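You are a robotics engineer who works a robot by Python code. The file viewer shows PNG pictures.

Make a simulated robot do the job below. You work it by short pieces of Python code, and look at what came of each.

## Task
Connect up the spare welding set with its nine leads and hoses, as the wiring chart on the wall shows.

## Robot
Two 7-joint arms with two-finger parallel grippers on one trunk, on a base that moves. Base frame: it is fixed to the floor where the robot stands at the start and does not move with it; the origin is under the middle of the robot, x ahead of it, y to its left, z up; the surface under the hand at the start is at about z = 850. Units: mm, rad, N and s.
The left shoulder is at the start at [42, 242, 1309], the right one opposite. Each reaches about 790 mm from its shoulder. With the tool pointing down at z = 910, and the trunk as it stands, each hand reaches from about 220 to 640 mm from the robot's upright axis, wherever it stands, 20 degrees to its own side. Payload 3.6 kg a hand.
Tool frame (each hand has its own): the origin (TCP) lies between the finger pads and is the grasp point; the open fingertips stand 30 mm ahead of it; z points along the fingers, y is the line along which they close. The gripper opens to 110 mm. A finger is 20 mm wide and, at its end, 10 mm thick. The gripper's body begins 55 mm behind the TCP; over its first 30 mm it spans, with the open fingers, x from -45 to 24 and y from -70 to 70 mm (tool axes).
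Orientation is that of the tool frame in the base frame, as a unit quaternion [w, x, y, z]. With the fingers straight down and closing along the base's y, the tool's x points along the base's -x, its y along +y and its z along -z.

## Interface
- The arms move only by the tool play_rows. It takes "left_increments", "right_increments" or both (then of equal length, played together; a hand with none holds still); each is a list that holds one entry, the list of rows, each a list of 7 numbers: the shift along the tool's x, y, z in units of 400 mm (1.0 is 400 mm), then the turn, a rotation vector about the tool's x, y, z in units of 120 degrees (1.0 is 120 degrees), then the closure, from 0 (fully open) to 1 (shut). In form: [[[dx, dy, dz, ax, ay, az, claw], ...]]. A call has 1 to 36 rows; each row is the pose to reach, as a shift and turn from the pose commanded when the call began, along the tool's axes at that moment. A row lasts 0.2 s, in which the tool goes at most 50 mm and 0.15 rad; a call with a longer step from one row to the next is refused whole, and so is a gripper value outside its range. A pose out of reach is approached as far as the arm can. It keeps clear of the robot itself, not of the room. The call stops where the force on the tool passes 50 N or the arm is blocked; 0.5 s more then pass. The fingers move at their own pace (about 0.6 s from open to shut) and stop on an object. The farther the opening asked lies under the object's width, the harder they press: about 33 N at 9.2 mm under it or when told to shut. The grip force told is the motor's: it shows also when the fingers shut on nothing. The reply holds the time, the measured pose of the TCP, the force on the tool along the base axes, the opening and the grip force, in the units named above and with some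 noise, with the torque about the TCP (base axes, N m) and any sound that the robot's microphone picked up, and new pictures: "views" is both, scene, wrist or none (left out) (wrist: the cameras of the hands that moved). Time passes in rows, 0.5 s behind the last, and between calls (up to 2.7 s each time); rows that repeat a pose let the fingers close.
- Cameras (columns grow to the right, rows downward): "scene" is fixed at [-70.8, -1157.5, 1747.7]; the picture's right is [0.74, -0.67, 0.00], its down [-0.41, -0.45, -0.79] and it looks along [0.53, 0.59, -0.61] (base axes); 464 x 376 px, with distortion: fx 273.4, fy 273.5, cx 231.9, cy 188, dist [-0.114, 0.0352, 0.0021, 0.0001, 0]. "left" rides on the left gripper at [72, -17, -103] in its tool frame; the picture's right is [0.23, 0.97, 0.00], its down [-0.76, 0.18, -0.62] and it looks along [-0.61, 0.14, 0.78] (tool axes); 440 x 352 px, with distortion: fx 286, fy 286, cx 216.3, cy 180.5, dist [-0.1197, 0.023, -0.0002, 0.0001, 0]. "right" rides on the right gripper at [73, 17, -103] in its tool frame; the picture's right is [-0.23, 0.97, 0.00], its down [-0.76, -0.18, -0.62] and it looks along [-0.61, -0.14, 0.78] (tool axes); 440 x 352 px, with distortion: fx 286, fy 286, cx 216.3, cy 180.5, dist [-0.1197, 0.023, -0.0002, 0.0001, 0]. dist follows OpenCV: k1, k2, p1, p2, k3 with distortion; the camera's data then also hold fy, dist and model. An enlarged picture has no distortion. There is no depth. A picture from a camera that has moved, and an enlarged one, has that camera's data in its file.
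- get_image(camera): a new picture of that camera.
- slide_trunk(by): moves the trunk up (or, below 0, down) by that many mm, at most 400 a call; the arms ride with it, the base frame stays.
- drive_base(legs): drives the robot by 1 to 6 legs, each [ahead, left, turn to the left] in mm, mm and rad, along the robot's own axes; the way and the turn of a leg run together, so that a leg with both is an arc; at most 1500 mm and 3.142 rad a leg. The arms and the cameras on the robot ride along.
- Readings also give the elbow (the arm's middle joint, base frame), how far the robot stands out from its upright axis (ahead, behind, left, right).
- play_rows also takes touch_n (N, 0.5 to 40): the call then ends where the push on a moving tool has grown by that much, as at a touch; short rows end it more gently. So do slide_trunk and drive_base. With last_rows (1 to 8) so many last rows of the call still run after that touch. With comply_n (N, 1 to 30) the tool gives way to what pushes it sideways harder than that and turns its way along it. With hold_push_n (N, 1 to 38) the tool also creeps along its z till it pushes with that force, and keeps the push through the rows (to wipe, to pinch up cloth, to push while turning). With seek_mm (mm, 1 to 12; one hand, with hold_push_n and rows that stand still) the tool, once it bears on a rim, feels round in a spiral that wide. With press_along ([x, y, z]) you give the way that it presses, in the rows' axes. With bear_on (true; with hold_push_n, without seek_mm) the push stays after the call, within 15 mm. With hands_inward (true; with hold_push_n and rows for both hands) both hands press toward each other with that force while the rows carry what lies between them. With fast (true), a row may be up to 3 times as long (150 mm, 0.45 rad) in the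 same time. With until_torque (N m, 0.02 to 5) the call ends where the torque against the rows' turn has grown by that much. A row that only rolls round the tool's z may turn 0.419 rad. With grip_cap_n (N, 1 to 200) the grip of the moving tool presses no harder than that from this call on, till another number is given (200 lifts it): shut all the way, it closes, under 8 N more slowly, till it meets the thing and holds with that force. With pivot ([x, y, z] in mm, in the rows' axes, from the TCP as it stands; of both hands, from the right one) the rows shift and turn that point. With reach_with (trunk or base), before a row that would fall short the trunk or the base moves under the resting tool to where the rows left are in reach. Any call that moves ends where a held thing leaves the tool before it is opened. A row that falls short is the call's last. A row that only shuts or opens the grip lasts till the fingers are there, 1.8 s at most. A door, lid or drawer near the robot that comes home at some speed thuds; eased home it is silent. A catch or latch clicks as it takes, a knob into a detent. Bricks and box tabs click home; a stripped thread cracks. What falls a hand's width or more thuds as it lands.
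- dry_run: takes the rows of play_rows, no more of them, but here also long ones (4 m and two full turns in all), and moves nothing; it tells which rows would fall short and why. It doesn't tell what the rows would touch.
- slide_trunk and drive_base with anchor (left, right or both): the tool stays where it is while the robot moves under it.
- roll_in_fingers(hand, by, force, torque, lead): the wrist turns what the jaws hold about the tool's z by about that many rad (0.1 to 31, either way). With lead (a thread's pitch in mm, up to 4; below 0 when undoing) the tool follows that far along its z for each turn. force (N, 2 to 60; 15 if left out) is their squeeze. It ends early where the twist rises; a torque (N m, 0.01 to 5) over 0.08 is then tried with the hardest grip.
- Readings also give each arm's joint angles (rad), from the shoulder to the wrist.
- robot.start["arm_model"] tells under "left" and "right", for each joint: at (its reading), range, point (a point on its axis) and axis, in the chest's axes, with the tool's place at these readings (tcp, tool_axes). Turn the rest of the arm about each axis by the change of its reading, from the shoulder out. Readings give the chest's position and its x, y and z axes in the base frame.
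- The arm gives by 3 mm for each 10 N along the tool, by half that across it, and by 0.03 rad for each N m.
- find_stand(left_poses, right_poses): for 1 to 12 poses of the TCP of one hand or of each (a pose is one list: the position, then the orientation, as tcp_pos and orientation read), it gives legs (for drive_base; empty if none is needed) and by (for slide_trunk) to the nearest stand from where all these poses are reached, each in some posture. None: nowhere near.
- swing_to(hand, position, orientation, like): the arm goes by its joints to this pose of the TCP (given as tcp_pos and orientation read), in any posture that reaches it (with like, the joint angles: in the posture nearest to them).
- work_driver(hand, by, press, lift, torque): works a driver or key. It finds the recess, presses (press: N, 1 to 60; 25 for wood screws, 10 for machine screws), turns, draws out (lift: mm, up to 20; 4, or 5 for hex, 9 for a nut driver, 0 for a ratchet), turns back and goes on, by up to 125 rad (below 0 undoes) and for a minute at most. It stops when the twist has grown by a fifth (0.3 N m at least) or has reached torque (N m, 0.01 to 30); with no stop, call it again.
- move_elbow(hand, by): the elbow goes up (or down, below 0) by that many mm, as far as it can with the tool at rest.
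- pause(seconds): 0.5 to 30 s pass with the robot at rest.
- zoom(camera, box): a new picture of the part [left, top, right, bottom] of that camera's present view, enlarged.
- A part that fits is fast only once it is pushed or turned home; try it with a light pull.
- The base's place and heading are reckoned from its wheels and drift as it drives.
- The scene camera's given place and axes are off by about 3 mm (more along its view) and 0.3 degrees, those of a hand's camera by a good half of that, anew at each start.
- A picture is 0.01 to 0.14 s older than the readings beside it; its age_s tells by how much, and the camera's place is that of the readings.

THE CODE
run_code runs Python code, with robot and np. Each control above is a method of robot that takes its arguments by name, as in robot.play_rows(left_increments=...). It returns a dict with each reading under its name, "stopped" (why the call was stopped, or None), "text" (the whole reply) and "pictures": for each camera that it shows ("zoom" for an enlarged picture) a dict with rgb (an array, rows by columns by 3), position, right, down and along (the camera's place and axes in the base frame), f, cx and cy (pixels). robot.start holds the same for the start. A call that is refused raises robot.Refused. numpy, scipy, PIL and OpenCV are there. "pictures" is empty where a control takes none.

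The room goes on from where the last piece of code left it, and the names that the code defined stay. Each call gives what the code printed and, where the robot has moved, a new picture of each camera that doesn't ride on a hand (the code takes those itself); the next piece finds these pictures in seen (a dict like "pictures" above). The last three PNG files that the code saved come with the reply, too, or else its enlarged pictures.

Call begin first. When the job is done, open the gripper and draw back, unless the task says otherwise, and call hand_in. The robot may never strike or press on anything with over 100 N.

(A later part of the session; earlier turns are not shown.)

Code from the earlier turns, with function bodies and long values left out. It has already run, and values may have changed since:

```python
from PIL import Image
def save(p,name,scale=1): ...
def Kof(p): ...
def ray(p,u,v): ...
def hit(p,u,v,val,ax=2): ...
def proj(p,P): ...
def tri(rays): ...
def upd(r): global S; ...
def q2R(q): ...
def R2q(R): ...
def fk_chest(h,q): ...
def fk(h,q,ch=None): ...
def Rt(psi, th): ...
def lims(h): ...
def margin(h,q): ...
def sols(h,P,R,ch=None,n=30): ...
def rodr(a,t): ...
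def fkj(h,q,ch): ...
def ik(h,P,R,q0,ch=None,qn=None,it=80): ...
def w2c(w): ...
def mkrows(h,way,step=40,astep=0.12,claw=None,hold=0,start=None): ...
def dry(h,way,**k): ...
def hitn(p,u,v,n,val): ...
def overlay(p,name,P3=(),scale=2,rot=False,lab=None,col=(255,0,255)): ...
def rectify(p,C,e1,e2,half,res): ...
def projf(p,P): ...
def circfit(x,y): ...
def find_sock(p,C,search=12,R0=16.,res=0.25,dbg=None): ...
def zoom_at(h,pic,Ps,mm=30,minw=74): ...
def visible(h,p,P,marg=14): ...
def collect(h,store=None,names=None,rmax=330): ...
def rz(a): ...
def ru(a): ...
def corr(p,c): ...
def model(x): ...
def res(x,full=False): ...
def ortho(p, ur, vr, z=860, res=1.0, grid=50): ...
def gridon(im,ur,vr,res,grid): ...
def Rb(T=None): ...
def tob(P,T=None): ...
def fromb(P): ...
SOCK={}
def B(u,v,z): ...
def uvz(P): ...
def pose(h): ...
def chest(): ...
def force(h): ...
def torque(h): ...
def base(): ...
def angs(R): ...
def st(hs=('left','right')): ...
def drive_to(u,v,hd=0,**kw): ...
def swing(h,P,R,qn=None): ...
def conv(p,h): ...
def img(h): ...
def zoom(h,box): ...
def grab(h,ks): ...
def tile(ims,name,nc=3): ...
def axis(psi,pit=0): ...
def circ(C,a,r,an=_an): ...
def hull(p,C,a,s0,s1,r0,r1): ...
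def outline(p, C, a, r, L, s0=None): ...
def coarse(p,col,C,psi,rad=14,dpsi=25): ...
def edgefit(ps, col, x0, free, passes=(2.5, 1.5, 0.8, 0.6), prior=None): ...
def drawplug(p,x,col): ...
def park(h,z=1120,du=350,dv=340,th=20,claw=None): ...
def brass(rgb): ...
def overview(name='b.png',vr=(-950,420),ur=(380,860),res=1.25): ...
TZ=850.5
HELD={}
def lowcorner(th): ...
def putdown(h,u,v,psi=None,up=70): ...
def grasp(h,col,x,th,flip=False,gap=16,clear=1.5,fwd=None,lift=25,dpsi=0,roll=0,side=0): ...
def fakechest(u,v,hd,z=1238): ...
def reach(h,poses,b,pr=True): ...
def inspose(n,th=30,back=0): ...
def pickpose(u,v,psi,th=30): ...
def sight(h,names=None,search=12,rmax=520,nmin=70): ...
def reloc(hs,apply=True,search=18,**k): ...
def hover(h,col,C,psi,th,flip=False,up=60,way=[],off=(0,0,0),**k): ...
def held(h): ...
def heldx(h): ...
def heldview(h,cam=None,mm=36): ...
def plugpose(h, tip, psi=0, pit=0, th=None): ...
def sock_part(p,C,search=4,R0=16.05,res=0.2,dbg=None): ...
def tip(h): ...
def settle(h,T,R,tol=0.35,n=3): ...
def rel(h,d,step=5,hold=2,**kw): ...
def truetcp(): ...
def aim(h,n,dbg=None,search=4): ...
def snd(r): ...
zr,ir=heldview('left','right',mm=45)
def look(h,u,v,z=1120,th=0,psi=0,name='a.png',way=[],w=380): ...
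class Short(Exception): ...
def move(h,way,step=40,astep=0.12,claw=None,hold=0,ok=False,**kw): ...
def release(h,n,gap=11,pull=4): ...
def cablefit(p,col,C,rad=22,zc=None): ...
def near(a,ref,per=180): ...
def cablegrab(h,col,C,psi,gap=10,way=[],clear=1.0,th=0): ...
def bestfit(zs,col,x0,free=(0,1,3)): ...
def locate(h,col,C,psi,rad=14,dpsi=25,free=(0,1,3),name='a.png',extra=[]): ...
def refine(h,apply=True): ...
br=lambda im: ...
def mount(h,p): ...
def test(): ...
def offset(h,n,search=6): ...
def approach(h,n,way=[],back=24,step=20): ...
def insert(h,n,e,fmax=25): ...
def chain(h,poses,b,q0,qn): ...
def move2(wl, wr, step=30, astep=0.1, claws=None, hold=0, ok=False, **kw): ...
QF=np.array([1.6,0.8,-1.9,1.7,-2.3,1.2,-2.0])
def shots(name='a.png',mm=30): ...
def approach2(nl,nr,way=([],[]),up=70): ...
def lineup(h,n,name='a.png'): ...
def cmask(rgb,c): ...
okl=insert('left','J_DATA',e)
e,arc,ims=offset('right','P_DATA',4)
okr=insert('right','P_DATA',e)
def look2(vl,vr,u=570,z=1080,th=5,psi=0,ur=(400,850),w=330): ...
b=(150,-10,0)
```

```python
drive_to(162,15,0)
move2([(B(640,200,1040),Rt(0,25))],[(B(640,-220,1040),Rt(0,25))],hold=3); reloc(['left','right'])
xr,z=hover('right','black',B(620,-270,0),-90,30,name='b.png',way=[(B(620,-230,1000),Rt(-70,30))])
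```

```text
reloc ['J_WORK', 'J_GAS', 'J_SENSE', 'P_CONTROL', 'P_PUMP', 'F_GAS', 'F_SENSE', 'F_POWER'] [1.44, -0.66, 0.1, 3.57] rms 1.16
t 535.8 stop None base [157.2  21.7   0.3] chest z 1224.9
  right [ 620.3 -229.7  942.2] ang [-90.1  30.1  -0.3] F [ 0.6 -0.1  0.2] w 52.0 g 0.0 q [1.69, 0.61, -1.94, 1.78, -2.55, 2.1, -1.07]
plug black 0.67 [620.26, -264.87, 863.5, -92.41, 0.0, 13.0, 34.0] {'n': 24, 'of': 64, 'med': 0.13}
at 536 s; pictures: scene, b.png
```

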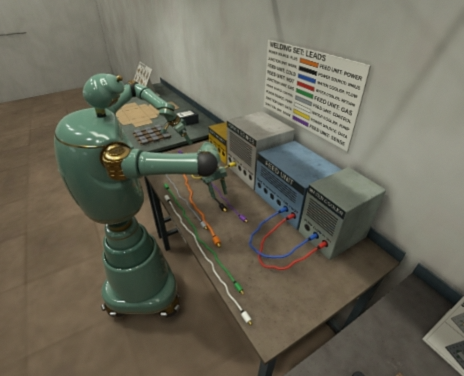

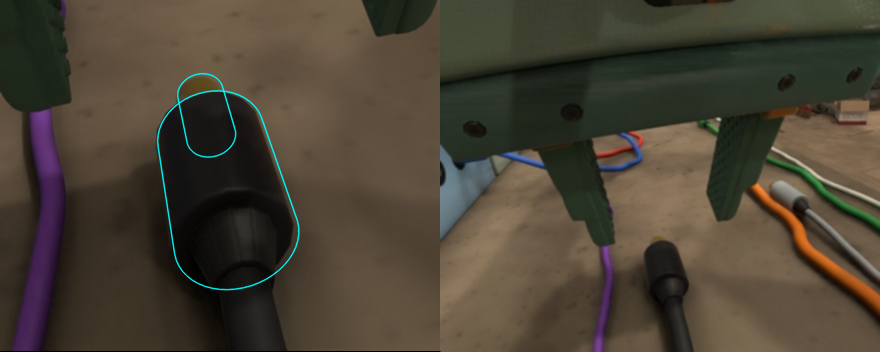

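```python
grasp('right','black',xr,30,gap=14,clear=2,fwd=13,lift=8)
rel('right',[-3,-55,0],step=10,hold=1); st('right')
xl,z=hover('left','black',B(634,237,0),90,30,name='a.png',way=[(B(630,200,1000),Rt(70,30))],rad=18)
Image.fromarray(ortho(img('left'),(560,720),(170,380),856,0.3,20)).save('b.png')
```

```text
grasp at [ 621.3 -252.9  885.3] aim [ 620.8 -251.9  883.5] w 24.5 F [ 0.6 -0.8 -0.5] c [ 0.5  0.  24.9]
t 540.2 stop None base [157.1  21.8   0.3] chest z 1224.5
  right [ 622.4 -253.5  893.8] ang [-92.5  29.9   0.2] F [ 0.5  0.3 -1.5] w 24.5 g 33.1 q [1.6, 0.63, -1.99, 1.71, -2.55, 1.96, -0.99]
t 541.9 stop None base [157.2  21.7   0.3] chest z 1224.5
  right [ 617.8 -308.6  893.1] ang [-92.4  29.8   0. ] F [ 0.2 -0.1 -0.8] w 24.5 g 33.6 q [1.62, 0.77, -2.03, 1.74, -2.57, 1.89, -1.05]
t 545.5 stop None base [157.2  21.7   0.3] chest z 1224.6
  left [636.  198.5 940.3] ang [89.8 29.9  0.2] F [-0.2 -0.1  0.7] w 51.7 g 0.1 q [1.68, 0.35, -1.93, 1.6, -2.48, 2.11, -1.03]
plug black 0.61 [637.07, 238.65, 863.5, 91.25, 0.0, 13.0, 34.0] {'n': 32, 'of': 64, 'med': 0.1}
at 546 s; pictures: scene, a.png, b.png
```

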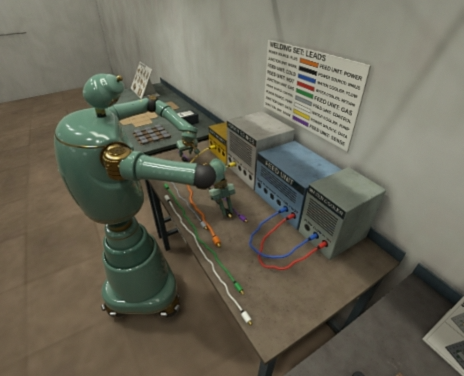

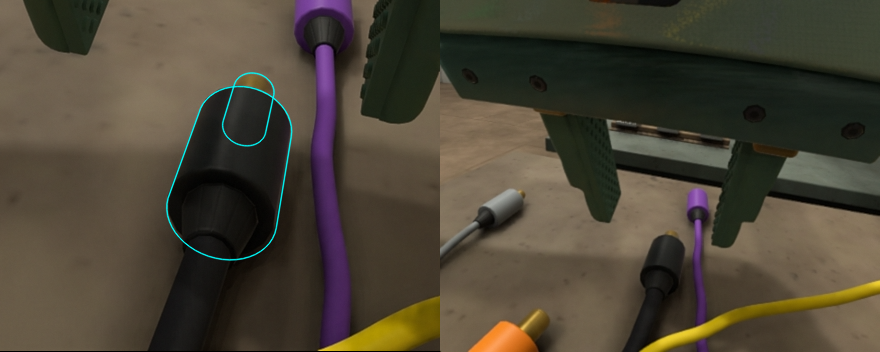

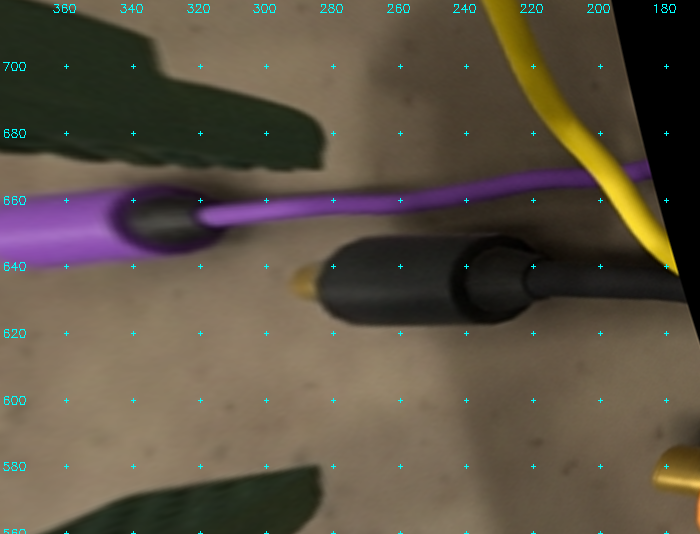

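```python
grasp('left','black',xl,30,gap=9,clear=8,fwd=13,lift=0)
rel('left',[-16,0,1.5],step=4,hold=1); rel('left',[0,0,-1.5],hold=1)
move('left',[(None,None)],claw=w2c(32),hold=2)
r=rel('left',[0,0,-6],step=1.5,hold=1,touch_n=4); move('left',[(None,None)],claw=1,hold=2); st('left')
P,R=pose('left'); HELD['left']['c']=HELD['left']['c']+R.T@np.array([0,0,6.])
print(HELD['left']['c'],HELD['right']['c'],held('left')[0],held('right')[0]); shots()
```

```text
grasp at [637.4 225.5 889.4] aim [637.4 225.6 889.5] w 24.7 F [-0.2  0.3  1. ] c [ 1.3  0.  29. ]
t 549.5 stop None base [157.1  21.8   0.3] chest z 1224.6
  left [637.4 225.5 889.4] ang [91.2 29.6  0.1] F [-0.2  0.3  1. ] w 24.7 g 33.1 q [1.57, 0.4, -1.96, 1.55, -2.51, 2.0, -0.99]
t 555.1 stop None base [157.2  21.7   0.3] chest z 1224.6
  left [621.  224.  883.2] ang [91.4 29.6  0.2] F [0.7 0.  0.3] w 24.6 g 32.8 q [1.56, 0.41, -1.96, 1.61, -2.52, 2.0, -0.93]
[-1.6  0.  23.8] [ 0.5  0.  24.9] [620.6 237.2 863.3] [ 617.4 -320.4  871.4]
at 555 s; pictures: scene, a.png
```

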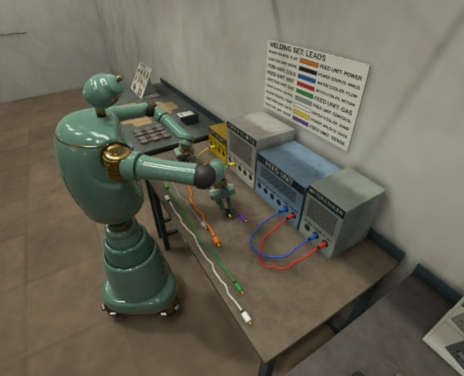

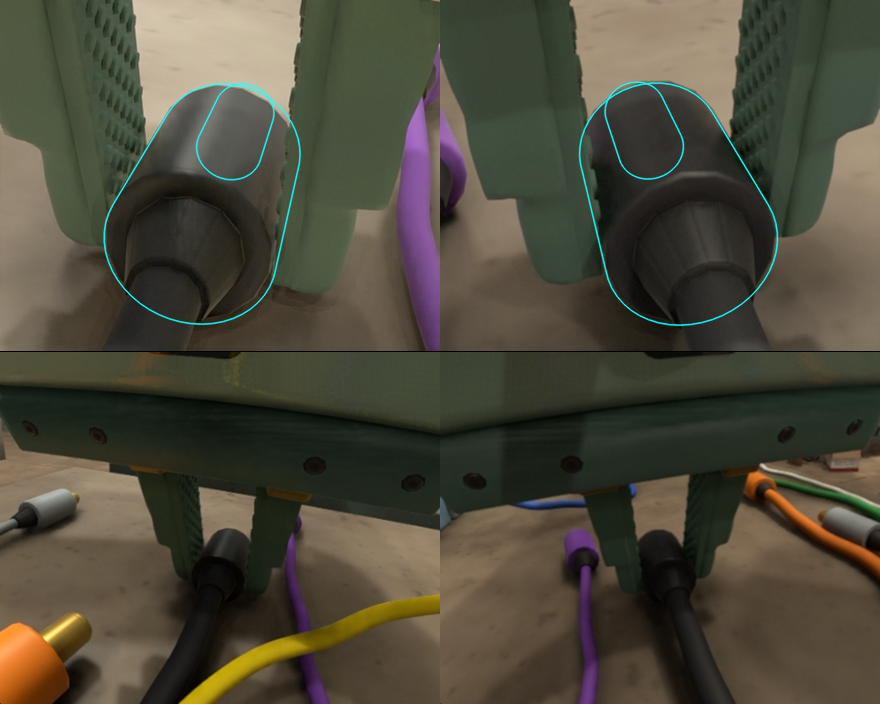

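```python
Pl,Pr=pose('left')[0],pose('right')[0]
r=move2([(B(Pl[0],Pl[1]-1,935),Rt(90,30))],[(B(Pr[0],Pr[1]+1,935),Rt(-90,30))],step=5,touch_n=6); st()
r=move2([(B(535,Pl[1]-1,945),Rt(90,30))],[(B(560,Pr[1]+1,945),Rt(-90,30))],step=5,touch_n=6,hold=1); st(); shots()
```

```text
t 558.0 stop None base [157.2  21.7   0.3] chest z 1223.5
  left [621.6 223.3 935.6] ang [89.9 30.1 -0.1] F [-0.5 -1.6 -1.2] w 24.6 g 33.0 q [1.68, 0.44, -1.95, 1.71, -2.5, 2.1, -1.0]
  right [ 618.7 -306.9  935.2] ang [-90.3  29.8  -0. ] F [ 0.9  0.5 -0.9] w 24.5 g 33.2 q [1.74, 0.8, -2.04, 1.83, -2.54, 1.96, -1.12]
t 562.2 stop None base [157.2  21.7   0.3] chest z 1223.6
  left [535.5 224.7 945. ] ang [90.1 30.2  0.1] F [ 0.3 -0.3 -1.4] w 24.6 g 32.6 q [1.69, 0.52, -1.96, 2.05, -2.52, 2.18, -0.77]
  right [ 558.4 -308.   944.2] ang [-89.6  29.8   0.1] F [-0.1  0.3 -1.1] w 24.5 g 32.9 q [1.78, 0.91, -2.09, 2.09, -2.6, 2.02, -1.02]
at 562 s; pictures: scene, a.png
```

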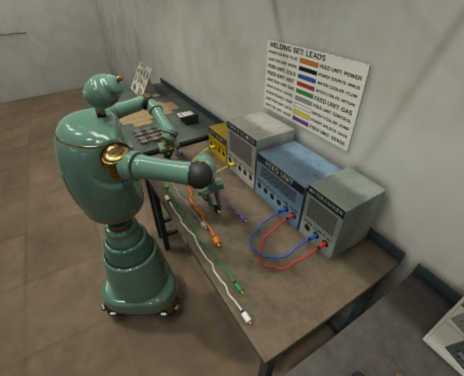

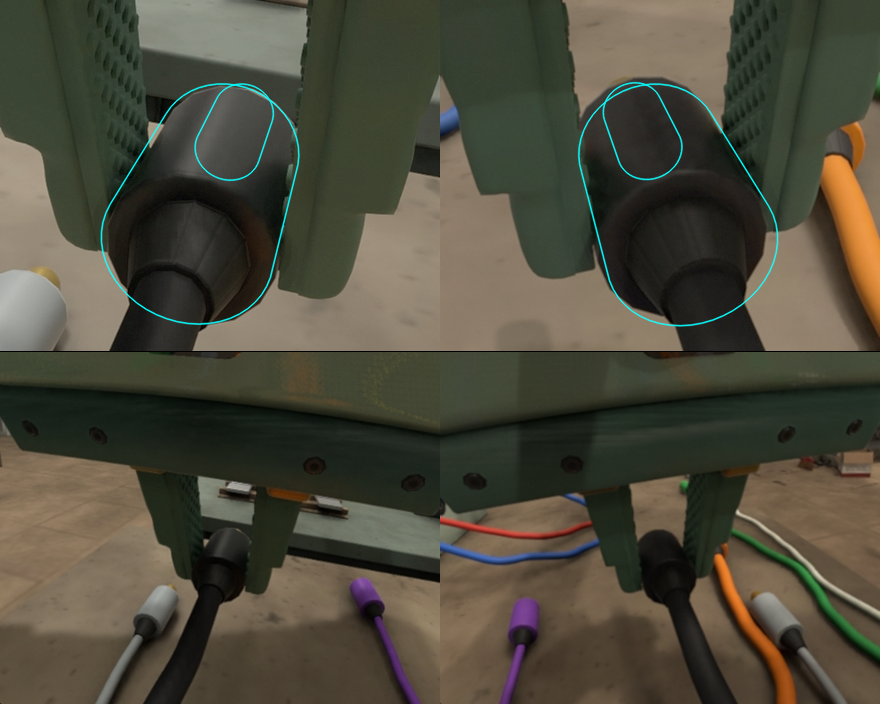

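```python
wl=[(B(545,235,1010),Rt(80,30))]; wr=[(B(565,-280,1010),Rt(-80,30))]
print(move2(wl,wr,dry=True)); move2(wl,wr,step=5,touch_n=6,hold=1); st()
save(zoom('scene',[150,120,280,230]),'b.png',2)
```

```text
every row is in reach
t 565.6 stop None base [157.2  21.7   0.3] chest z 1223.9
  left [ 543.5  234.3 1010.1] ang [79.9 30.2 -0.1] F [ 0.1  0.4 -1.8] w 24.6 g 33.3 q [1.87, 0.58, -1.94, 2.16, -2.48, 2.22, -0.98]
  right [ 566.5 -280.3 1011. ] ang [-80.1  30.   -0.4] F [ 0.8  0.6 -1.6] w 24.5 g 32.8 q [1.97, 0.86, -2.08, 2.17, -2.53, 2.11, -1.17]
at 566 s; pictures: scene, b.png
```

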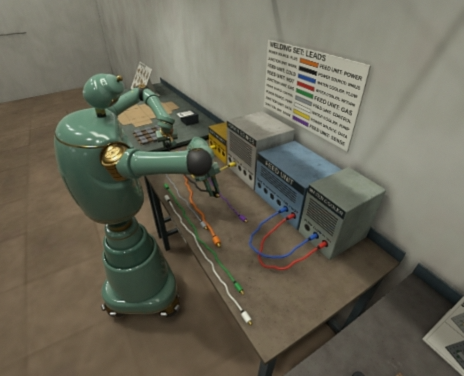

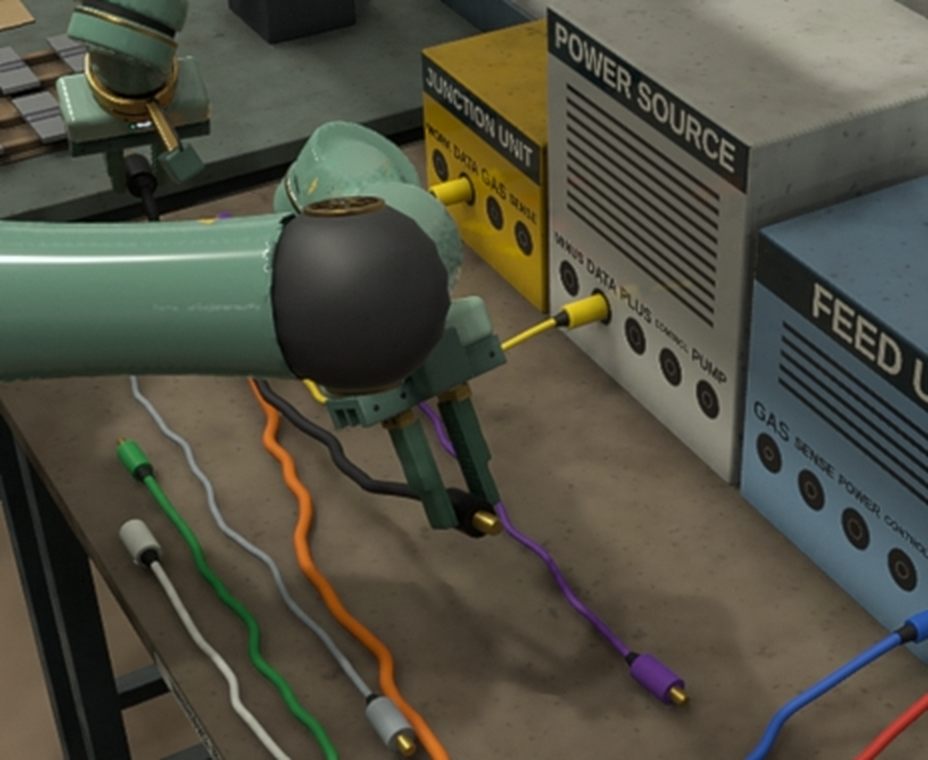

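```python
wl=[(B(600,260,1060),Rt(45,30)),(B(690,252,1060),Rt(0,30))]
wr=[(B(610,-130,1060),Rt(-45,30)),(B(690,19,1060),Rt(0,30))]
print(move2(wl,wr,dry=True)); move2(wl,wr,step=18,hold=2)
approach2('J_WORK','P_MINUS',up=90)
el=lineup('left','J_WORK'); er=lineup('right','P_MINUS','b.png')
```

```text
every row is in reach
t 574.3 stop None base [157.2  21.7   0.3] chest z 1225.6
  left [759.4 251.1 934.8] ang [-0.2 29.2 -0.3] F [0.1 0.4 0.7] w 24.6 g 32.9 q [1.69, 0.68, -1.97, 1.59, -2.36, 1.05, -2.26]
  right [761.6  19.  938.3] ang [-0.  30.  -0.4] F [ 0.3 -1.1 -0.3] w 24.5 g 32.9 q [1.63, 0.1, -1.9, 1.28, -2.44, 1.29, -2.1]
in-hand fit not used
in-hand [-0.59, -0.32] 6 socket [1.95, -0.95] arc 166 => to go [26.61, 2.54, -0.1]
in-hand fit not used
in-hand [-0.84, -0.25] 6 socket [1.4, 0.0] arc 144 => to go [20.23, -0.09, 0.1]
in-hand fit not used
in-hand [-1.12, 0.03] 10 socket [-0.1, 0.2] arc 140 => to go [26.45, 0.27, -0.52]
in-hand fit not used
in-hand [-1.3, 0.22] 7 socket [0.1, -0.1] arc 138 => to go [20.36, -0.51, 0.41]
at 577 s; pictures: scene, a.png, b.png
```

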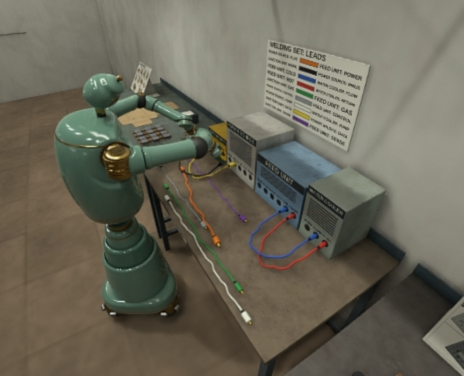

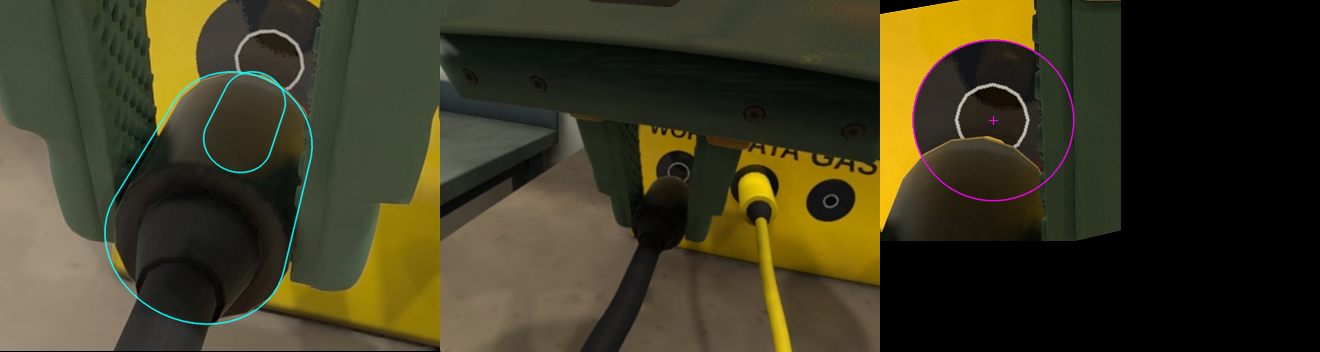

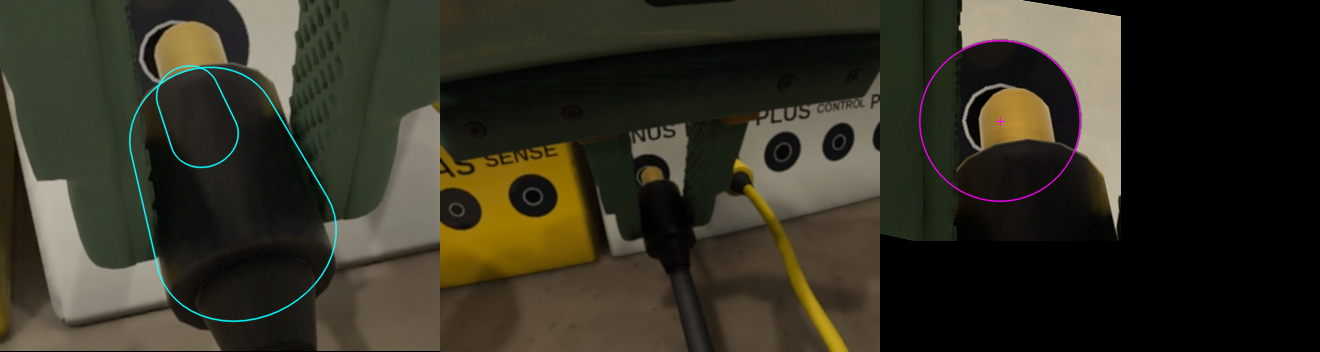

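```python
rel('right',[-25,0,0],step=6,hold=1)
e,arc,ims=offset('left','J_WORK',4); tile(ims,'a.png',3); okl=insert('left','J_WORK',e+[0,0.4,0])
if okl: release('left','J_WORK')
```

```text
in-hand fit not used
in-hand [-0.71, -0.35] 7 socket [1.45, 0.0] arc 144 => to go [20.2, -0.15, 0.1]
  >> heard: snap
0.4:-0 2.8:0 3.5:-2 5.0:-5 6.4:-3 10.5:-4 10.9:-10 11.6:-12 13.4:-16 13.8:-16 16.8:-14 17.3:-15 17.4:-17 17.4:-22 [-22.5   1.4   0. ]
seated ['heard: snap']
pull [ 7.6  0.3 -0.8] came back by 0.8
open [0.4 0.2 0.3] 36.7
t 604.5 stop None base [157.2  21.7   0.3] chest z 1224.7
  left [752.  253.8 998.6] ang [-0.3 29.3  0.1] F [0.1 0.2 0.5] w 36.7 g 0.0 q [1.83, 0.74, -1.96, 1.69, -2.3, 1.16, -2.33]
at 605 s; pictures: scene, a.png, b.png
```

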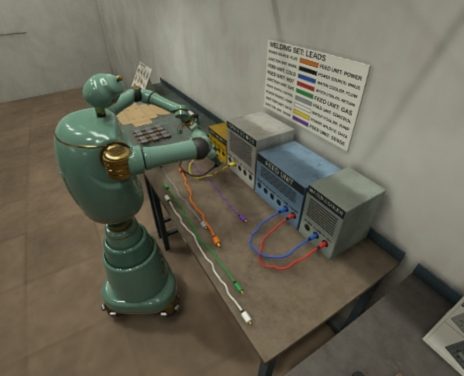

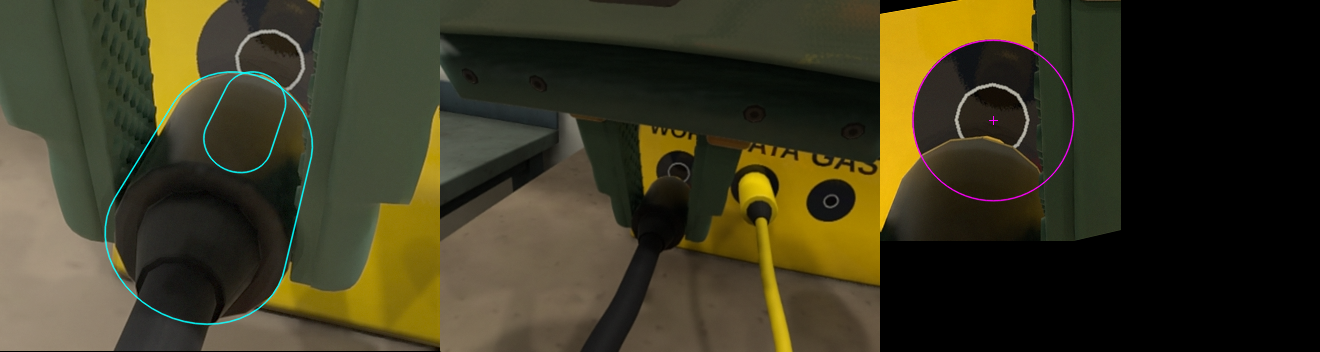

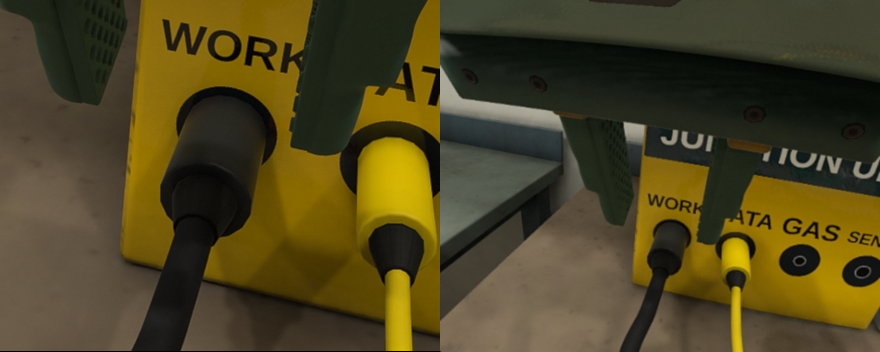

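```python
move('left',[(B(700,260,1040),Rt(-15,20))],claw=0)
R0=Rt(0,30); move('right',[(B(755,55,935),R0),(B(755,55,903),R0)],step=8,hold=2); i0=br(heldview('right')[1][::-1,::-1])
r=move('right',[(B(755,55,884),R0)],step=1,touch_n=7,hold=1); st('right'); print(r['stopped']); i1=br(heldview('right')[1][::-1,::-1])
p=img('left'); z=zoom_at('left',p,[held('right')[0]],mm=50)
tile([i0,i1,br(drawplug(z,heldx('right'),'black')[::-1,::-1]),p['rgb'][::-1,::-1]],'a.png',2)
```

```text
t 612.8 stop stopped in row 20 (right hand): the force on the tool changed by as much as was asked; the commanded pose now lies on the row's line, as far along as the tool got base [157.2  21.7   0.3] chest z 1224.6
  right [756.   54.8 889. ] ang [-0.3 29.9 -0. ] F [-0.9 -2.   2.5] w 24.8 g 32.8 q [1.51, -0.03, -1.9, 1.09, -2.48, 1.23, -2.07]
stopped in row 20 (right hand): the force on the tool changed by as much as was asked; the commanded pose now lies on the row's line, as far along as the tool got
at 613 s; pictures: scene, a.png
```

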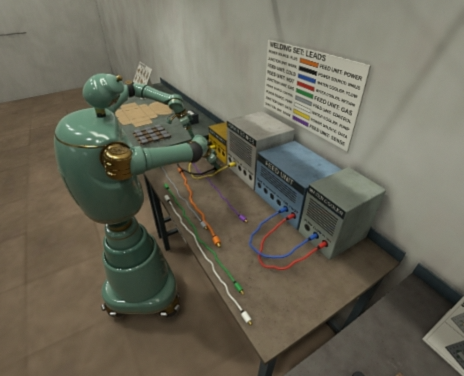

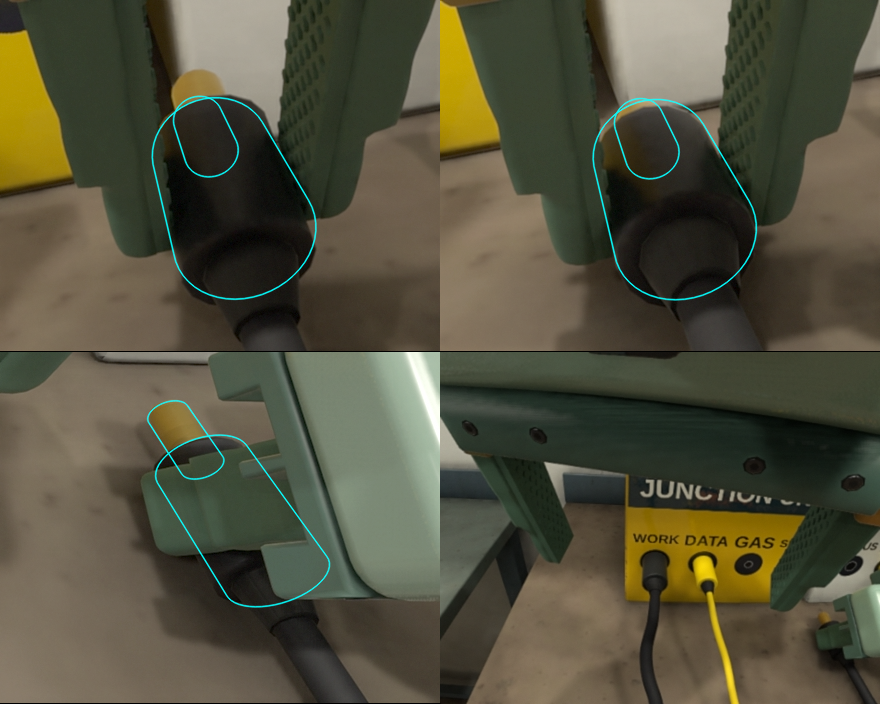

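```python
move('right',[(None,None)],claw=w2c(31),hold=3); i0=br(heldview('right')[1][::-1,::-1])
r=move('right',[(B(755,55,883.0),R0)],step=1,touch_n=4,hold=1); print(r['stopped'])
if r['stopped']: rel('right',[0,0,1],hold=0)
i1=br(heldview('right')[1][::-1,::-1])
move('right',[(None,None)],claw=1,hold=3); st('right')
x0=heldx('right'); x0[2]=TZ+13; z,_=heldview('right',mm=28); p=img('left'); zl=zoom_at('left',p,[x0[:3]],mm=50)
print(x0); tile([i0,i1,br(drawplug(z,x0,'black')[::-1,::-1]),br(drawplug(zl,x0,'black')[::-1,::-1])],'a.png',2)
```

```text
None
t 616.4 stop None base [157.2  21.7   0.3] chest z 1224.7
  right [755.7  53.5 884.2] ang [-0.1 29.9  0.2] F [ 0.3 -0.5  0.3] w 24.9 g 33.1 q [1.5, -0.03, -1.91, 1.09, -2.49, 1.22, -2.06]
[767.7  53.5 863.5  -0.1  -0.   13.   34. ]
at 616 s; pictures: scene, a.png
```

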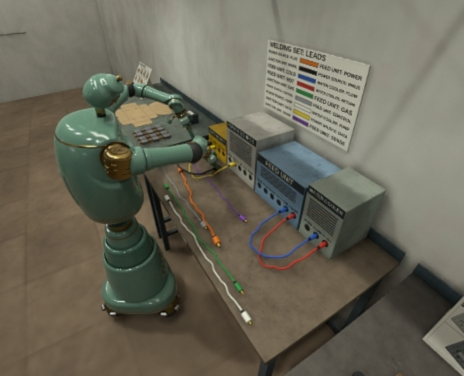

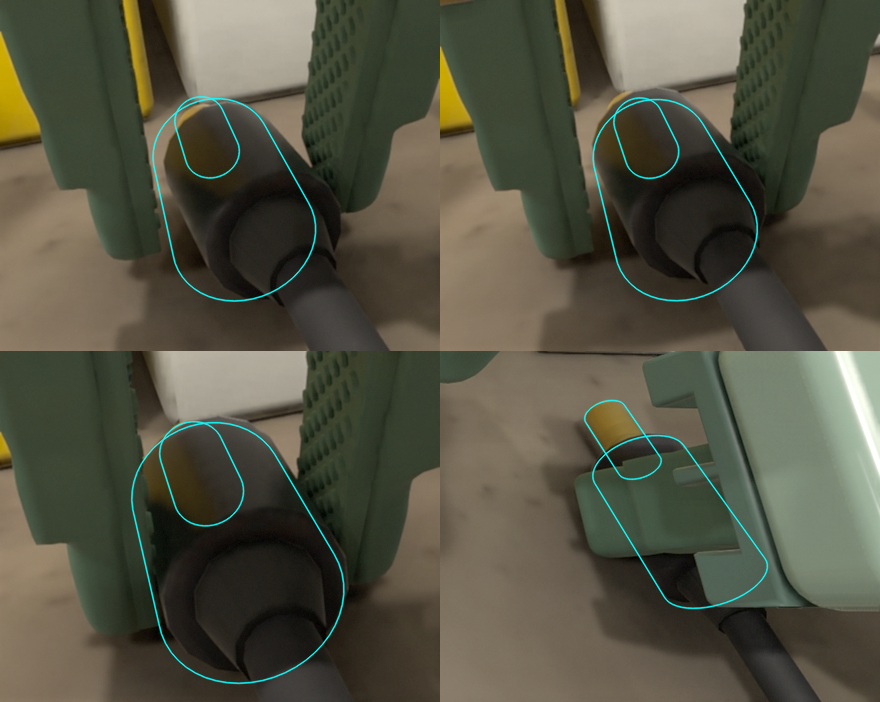

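```python
P,R=pose('right'); HELD['right']['c']=R.T@(B(x0[0],P[1],TZ+13.7)-P); HELD['right']['c'][1]=0; HELD['right']['a']=R.T@axis(0,-2)
T,R=plugpose('right',SOCK['P_MINUS']+[-24,0,0]); move('right',[(B(758,45,920),None),(T,R)],step=5,hold=3)
print(dry('left',[(B(745,260,985),Rt(-32,22))])); move('left',[(B(745,260,985),Rt(-32,22))],hold=2); st()
x0=heldx('right'); zr,ir=heldview('right',mm=28); p=img('left'); zl=zoom_at('left',p,[x0[:3]+[25,0,0]],mm=45)
tile([br(ir[::-1,::-1]),br(drawplug(zl,x0,'black')[::-1,::-1]),p['rgb'][::-1,::-1]],'a.png',3)
```

```text
left hand would fall short: row 3 (row 3: joint 7 at its end (1 is at the shoulder); short by 17.0 mm and 0.07 rad; another posture of the arm reaches the last pose; with reach_with the robot looks for a place from which the rows are in reach)
  >> left hand out of reach, approached as far as the arm can: row 3 (row 3: joint 7 at its end (1 is at the shoulder); short by 17.0 mm and 0.07 rad)
t 621.3 stop None base [157.2  21.8   0.3] chest z 1225.1
  left [735.1 259.5 999.9] ang [-27.8  21.5  -0. ] F [-1.3 -0.2 -0.7] w 110.1 g 0.0 q [2.05, 0.71, -2.26, 1.63, -1.67, 0.88, -3.02]
Traceback (most recent call last):
  File "code88", line 4, in <module>
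    print(dry('left',[(B(745,260,985),Rt(-32,22))])); move('left',[(B(745,260,985),Rt(-32,22))],hold=2); st()
                                                      ~~~~^^^^^^^^^^^^^^^^^^^^^^^^^^^^^^^^^^^^^^^^^^^^^
  File "code46", line 11, in move
    if not ok and ('out of reach' in r['text'] or (r['stopped'] and 'as much as was asked' not in r['stopped'])): st(h); raise Short(r['stopped'])
                                                                                                                         ^^^^^^^^^^^^^^^^^^^^^^^^^
Short: None
at 621 s; pictures: scene
```

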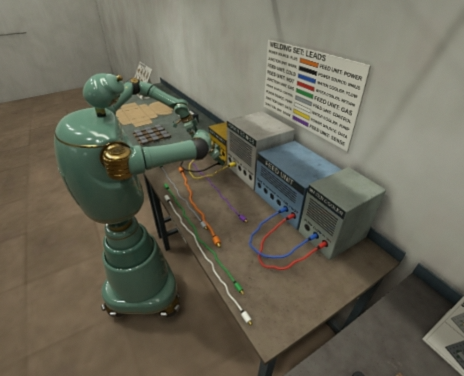

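```python
move('left',[(B(735,255,1000),Rt(-22,22))],hold=2); st()
x0=heldx('right'); zr,ir=heldview('right',mm=28); p=img('left'); zl=zoom_at('left',p,[x0[:3]+[25,0,0]],mm=45)
tile([br(ir[::-1,::-1]),br(drawplug(zl,x0,'black')[::-1,::-1]),p['rgb'][::-1,::-1]],'a.png',3)
```

```text
t 622.1 stop None base [157.2  21.7   0.3] chest z 1220.7
  left [734.1 256.6 999.7] ang [-21.9  22.   -0. ] F [ 0.6 -0.4  0.6] w 110.1 g 0.0 q [2.06, 0.7, -2.26, 1.66, -1.76, 0.91, -2.84]
  right [762.3  19.7 937. ] ang [-0.3 31.8  0.1] F [-0.2 -0.8 -2. ] w 24.9 g 32.9 q [1.63, 0.11, -1.89, 1.31, -2.49, 1.29, -2.06]
at 622 s; pictures: scene, a.png
```

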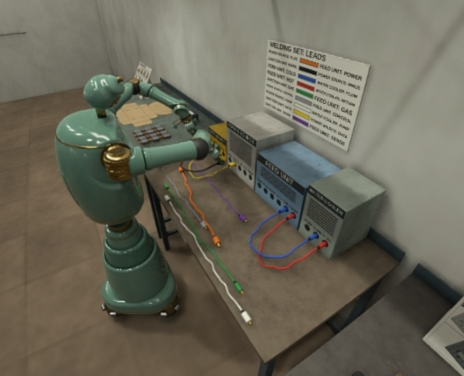

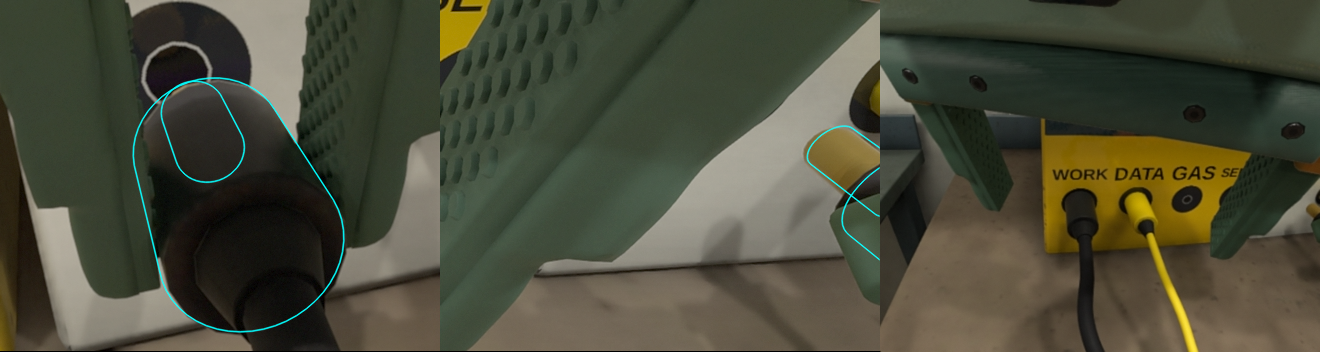

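```python
move('left',[(B(680,280,1040),Rt(10,22))])
e=lineup('right','P_MINUS'); okr=insert('right','P_MINUS',e)
if okr: release('right','P_MINUS')
```

```text
in-hand fit not used
in-hand [-0.27, 0.13] 14 socket [-0.5, -0.05] arc 134 => to go [24.53, -0.12, -0.6]
in-hand [-0.29, 0.45] 15 socket [-0.5, 0.6] arc 136 => to go [20.02, -0.19, -0.24]
  >> heard: snap
-0.4:0 1.6:0 4.0:0 5.0:-4 6.5:-7 9.8:-6 11.5:-7 12.8:-10 14.2:-15 14.5:-17 14.4:-19 17.4:-14 17.4:-18 17.4:-20 [-20.1  -1.1   0.4]
seated ['heard: snap']
pull [ 5.4  4.3 -1.6] came back by -0.2
open [-0.1  0.1  0. ] 36.4
t 651.0 stop None base [157.2  21.7   0.3] chest z 1218.0
  right [751.3  19.6 994.4] ang [-0.2 31.8  0.3] F [0.1 0.6 0.5] w 36.4 g 0.1 q [1.77, 0.15, -1.88, 1.43, -2.41, 1.38, -2.08]
at 651 s; pictures: scene, a.png, b.png
```

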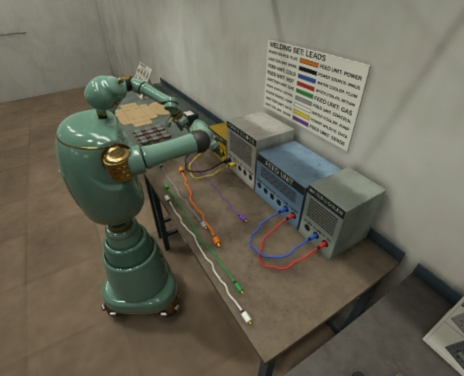

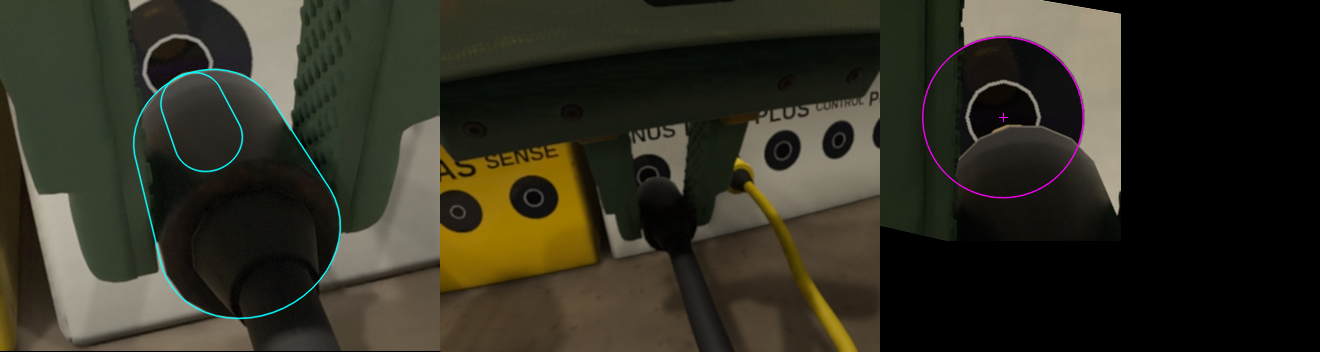

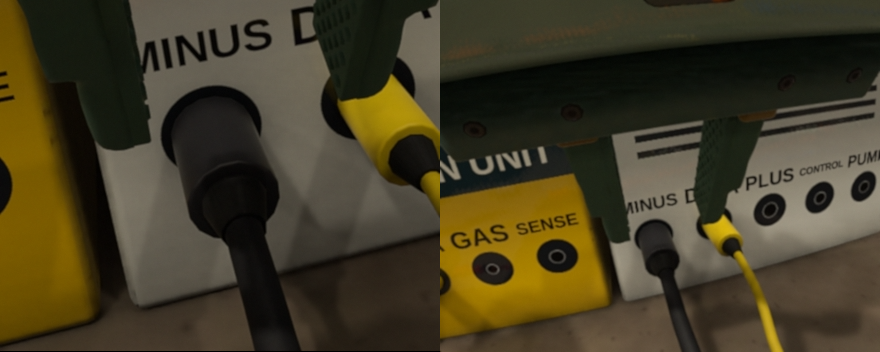

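```python
move2([(B(640,280,1060),Rt(10,20))],[(B(660,-200,1060),Rt(0,20))],claws=(0,0))
drive_to(160,-35,0); move2([(B(640,190,1040),Rt(0,25))],[(B(640,-260,1040),Rt(0,25))],hold=3); reloc(['left','right'])
look2(210,-300,u=550,z=1080,th=3)
```

```text
reloc ['J_GAS', 'J_SENSE', 'P_PUMP', 'F_GAS', 'F_SENSE', 'F_POWER'] [1.25, 1.42, -0.92, -3.55] rms 0.48
t 657.3 stop None base [158.7 -36.7   0.4] chest z 1218.4
  left [ 549.9  210.1 1081.4] ang [-0.3  2.9 -0.4] F [0.1 0.9 0.2] w 110.1 g 0.1 q [2.4, 0.95, -2.21, 2.21, -1.76, 1.53, -2.5]
  right [ 549.7 -299.8 1080.3] ang [0.1 3.2 0.2] F [-0.7  0.8 -0.4] w 109.7 g 0.0 q [2.17, 1.1, -1.93, 2.23, -1.96, 1.78, -2.6]
at 657 s; pictures: scene, a.png, b.png
```

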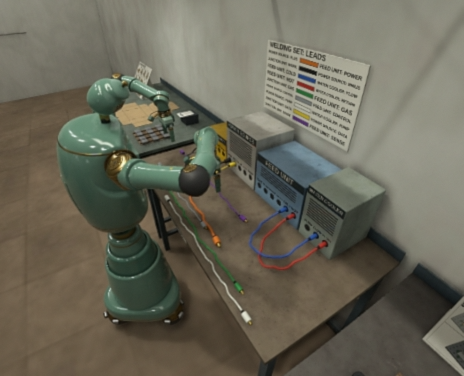

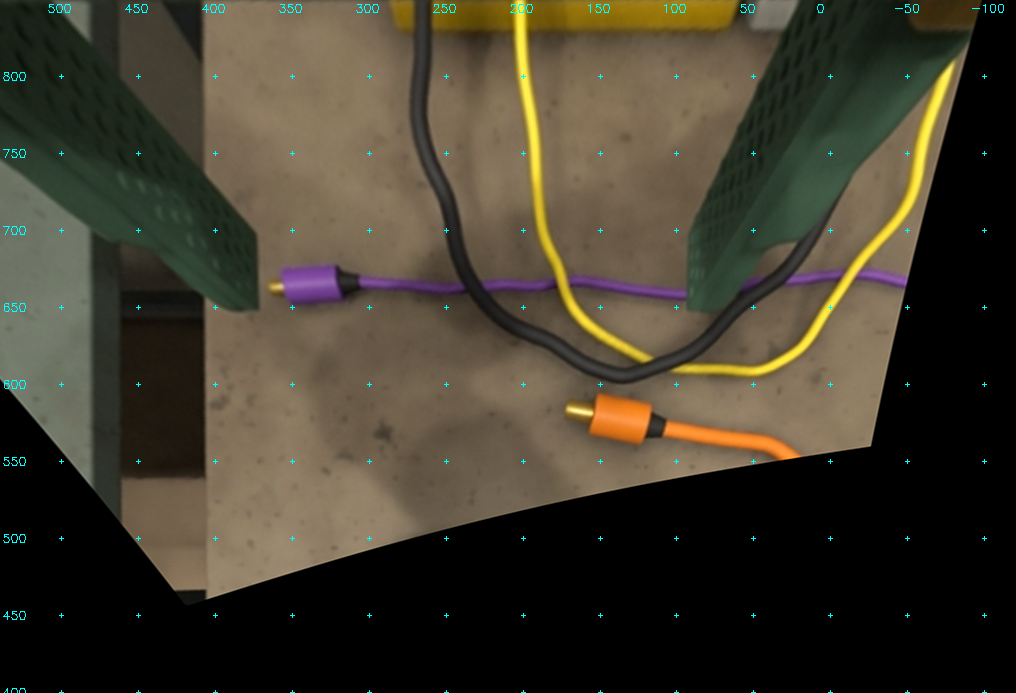

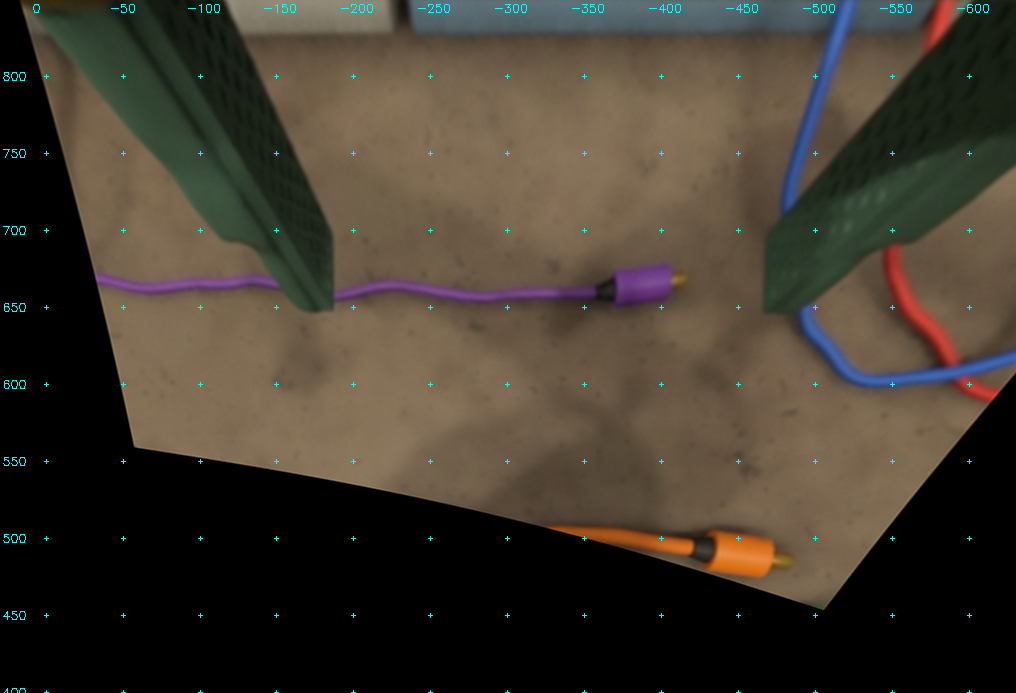

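```python
move2([(B(650,290,1010),Rt(80,30))],[(B(650,-335,1010),Rt(-75,30))])
xl,z=hover('left','purple',B(664,336,0),92,30,name='a.png')
xr,z=hover('right','purple',B(662,-383,0),-83,30,name='b.png')
```

```text
t 662.1 stop None base [158.7 -36.7   0.4] chest z 1221.0
  left [664.7 295.5 942.2] ang [91.9 30.3  0.2] F [-0.1  0.4 -0.1] w 47.2 g 0.1 q [1.87, 0.63, -2.22, 1.6, -2.29, 1.78, -1.12]
plug purple 0.65 [661.37, 335.86, 861.0, 94.25, 0.0, 10.5, 34.0] {'n': 45, 'of': 64, 'med': 0.122}
t 663.0 stop None base [158.7 -36.7   0.4] chest z 1221.0
  right [ 655.8 -344.9  942.5] ang [-83.1  29.7   0.3] F [ 0.2 -1.1 -0.3] w 46.7 g 0.1 q [1.76, 0.71, -2.03, 1.73, -2.52, 1.91, -1.22]
plug purple 0.66 [663.49, -384.24, 861.0, -81.79, 0.0, 10.5, 34.0] {'n': 53, 'of': 64, 'med': 0.078}
at 663 s; pictures: scene, a.png, b.png
```

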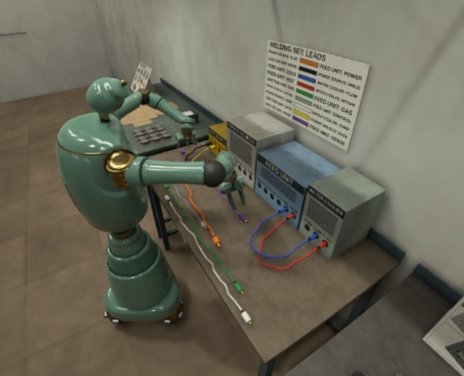

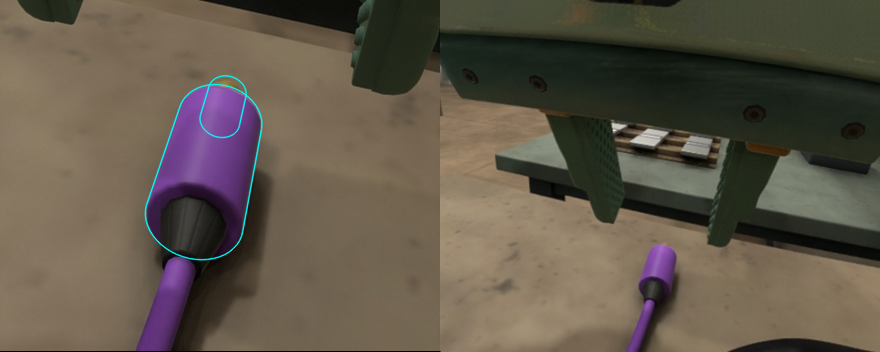

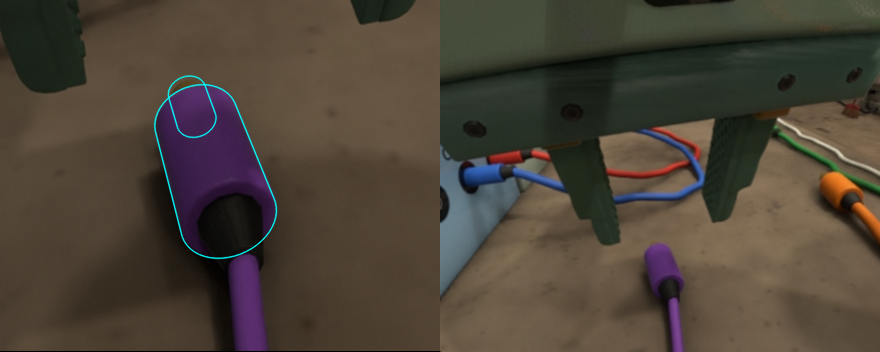

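```python
grasp('left','purple',xl,30,gap=16,clear=1.3,fwd=13,lift=0)
xr,z=locate('right','purple',xr[:3],xr[3],rad=10,dpsi=10,name='b.png')
grasp('right','purple',xr,30,gap=16,clear=1.3,fwd=13,lift=0)
Pl,Pr=pose('left')[0],pose('right')[0]
r=move2([(B(Pl[0],Pl[1]-2,950),Rt(90,30))],[(B(Pr[0],Pr[1]+2,950),Rt(-90,30))],step=5,touch_n=6); st()
wl=[(B(525,Pl[1]-2,960),Rt(90,30))]; wr=[(B(560,Pr[1]+2,960),Rt(-90,30))]
print(move2(wl,wr,dry=True)); r=move2(wl,wr,step=5,touch_n=6,hold=1); st(); shots()
save(zoom('scene',[150,120,280,230]),'b.png',2)
```

```text
grasp at [660.4 323.6 884.4] aim [662.3 322.9 882.8] w 19.1 F [-0.3 -1.  -0.1] c [ 1.3  0.  26.3]
t 667.4 stop None base [158.7 -36.7   0.4] chest z 1221.0
  left [660.4 323.6 884.4] ang [94.2 30.2 -0.1] F [-0.3 -1.  -0.1] w 19.1 g 32.9 q [1.74, 0.66, -2.22, 1.52, -2.32, 1.66, -1.05]
plug purple 0.68 [662.65, -383.89, 861.0, -81.79, 0.0, 10.5, 34.0] {'n': 52, 'of': 64, 'med': 0.061}
grasp at [ 662.3 -370.4  883. ] aim [ 660.8 -371.   882.8] w 19.1 F [-0.4  0.   1.5] c [-0.6  0.  25.7]
t 671.6 stop None base [158.7 -36.7   0.4] chest z 1221.0
  right [ 662.3 -370.4  883. ] ang [-81.6  30.    0.4] F [-0.4  0.   1.5] w 19.1 g 32.7 q [1.63, 0.72, -2.04, 1.63, -2.56, 1.75, -1.2]
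t 674.8 stop None base [158.7 -36.7   0.4] chest z 1221.0
  left [660.5 322.  949.9] ang [90.5 29.8 -0. ] F [ 0.2 -0.3 -1.5] w 19.1 g 33.5 q [1.91, 0.7, -2.24, 1.65, -2.3, 1.75, -1.15]
  right [ 662.1 -368.9  949.6] ang [-90.1  29.7   0.1] F [-0.2  0.9  0.2] w 19.5 g 33.1 q [1.78, 0.74, -2.04, 1.66, -2.47, 1.93, -1.22]
every row is in reach
t 680.9 stop None base [158.7 -36.7   0.4] chest z 1221.2
  left [525.9 321.4 959.9] ang [89.8 30.   0. ] F [-0.1 -0.  -0.4] w 19.1 g 33.0 q [2.05, 0.96, -2.35, 2.23, -2.5, 1.9, -0.92]
  right [ 558.8 -367.7  959.8] ang [-90.1  30.1  -0.2] F [ 0.6  1.2 -1. ] w 19.5 g 33.0 q [1.87, 0.92, -2.12, 2.11, -2.56, 2.05, -1.03]
at 681 s; pictures: scene, a.png, b.png
```

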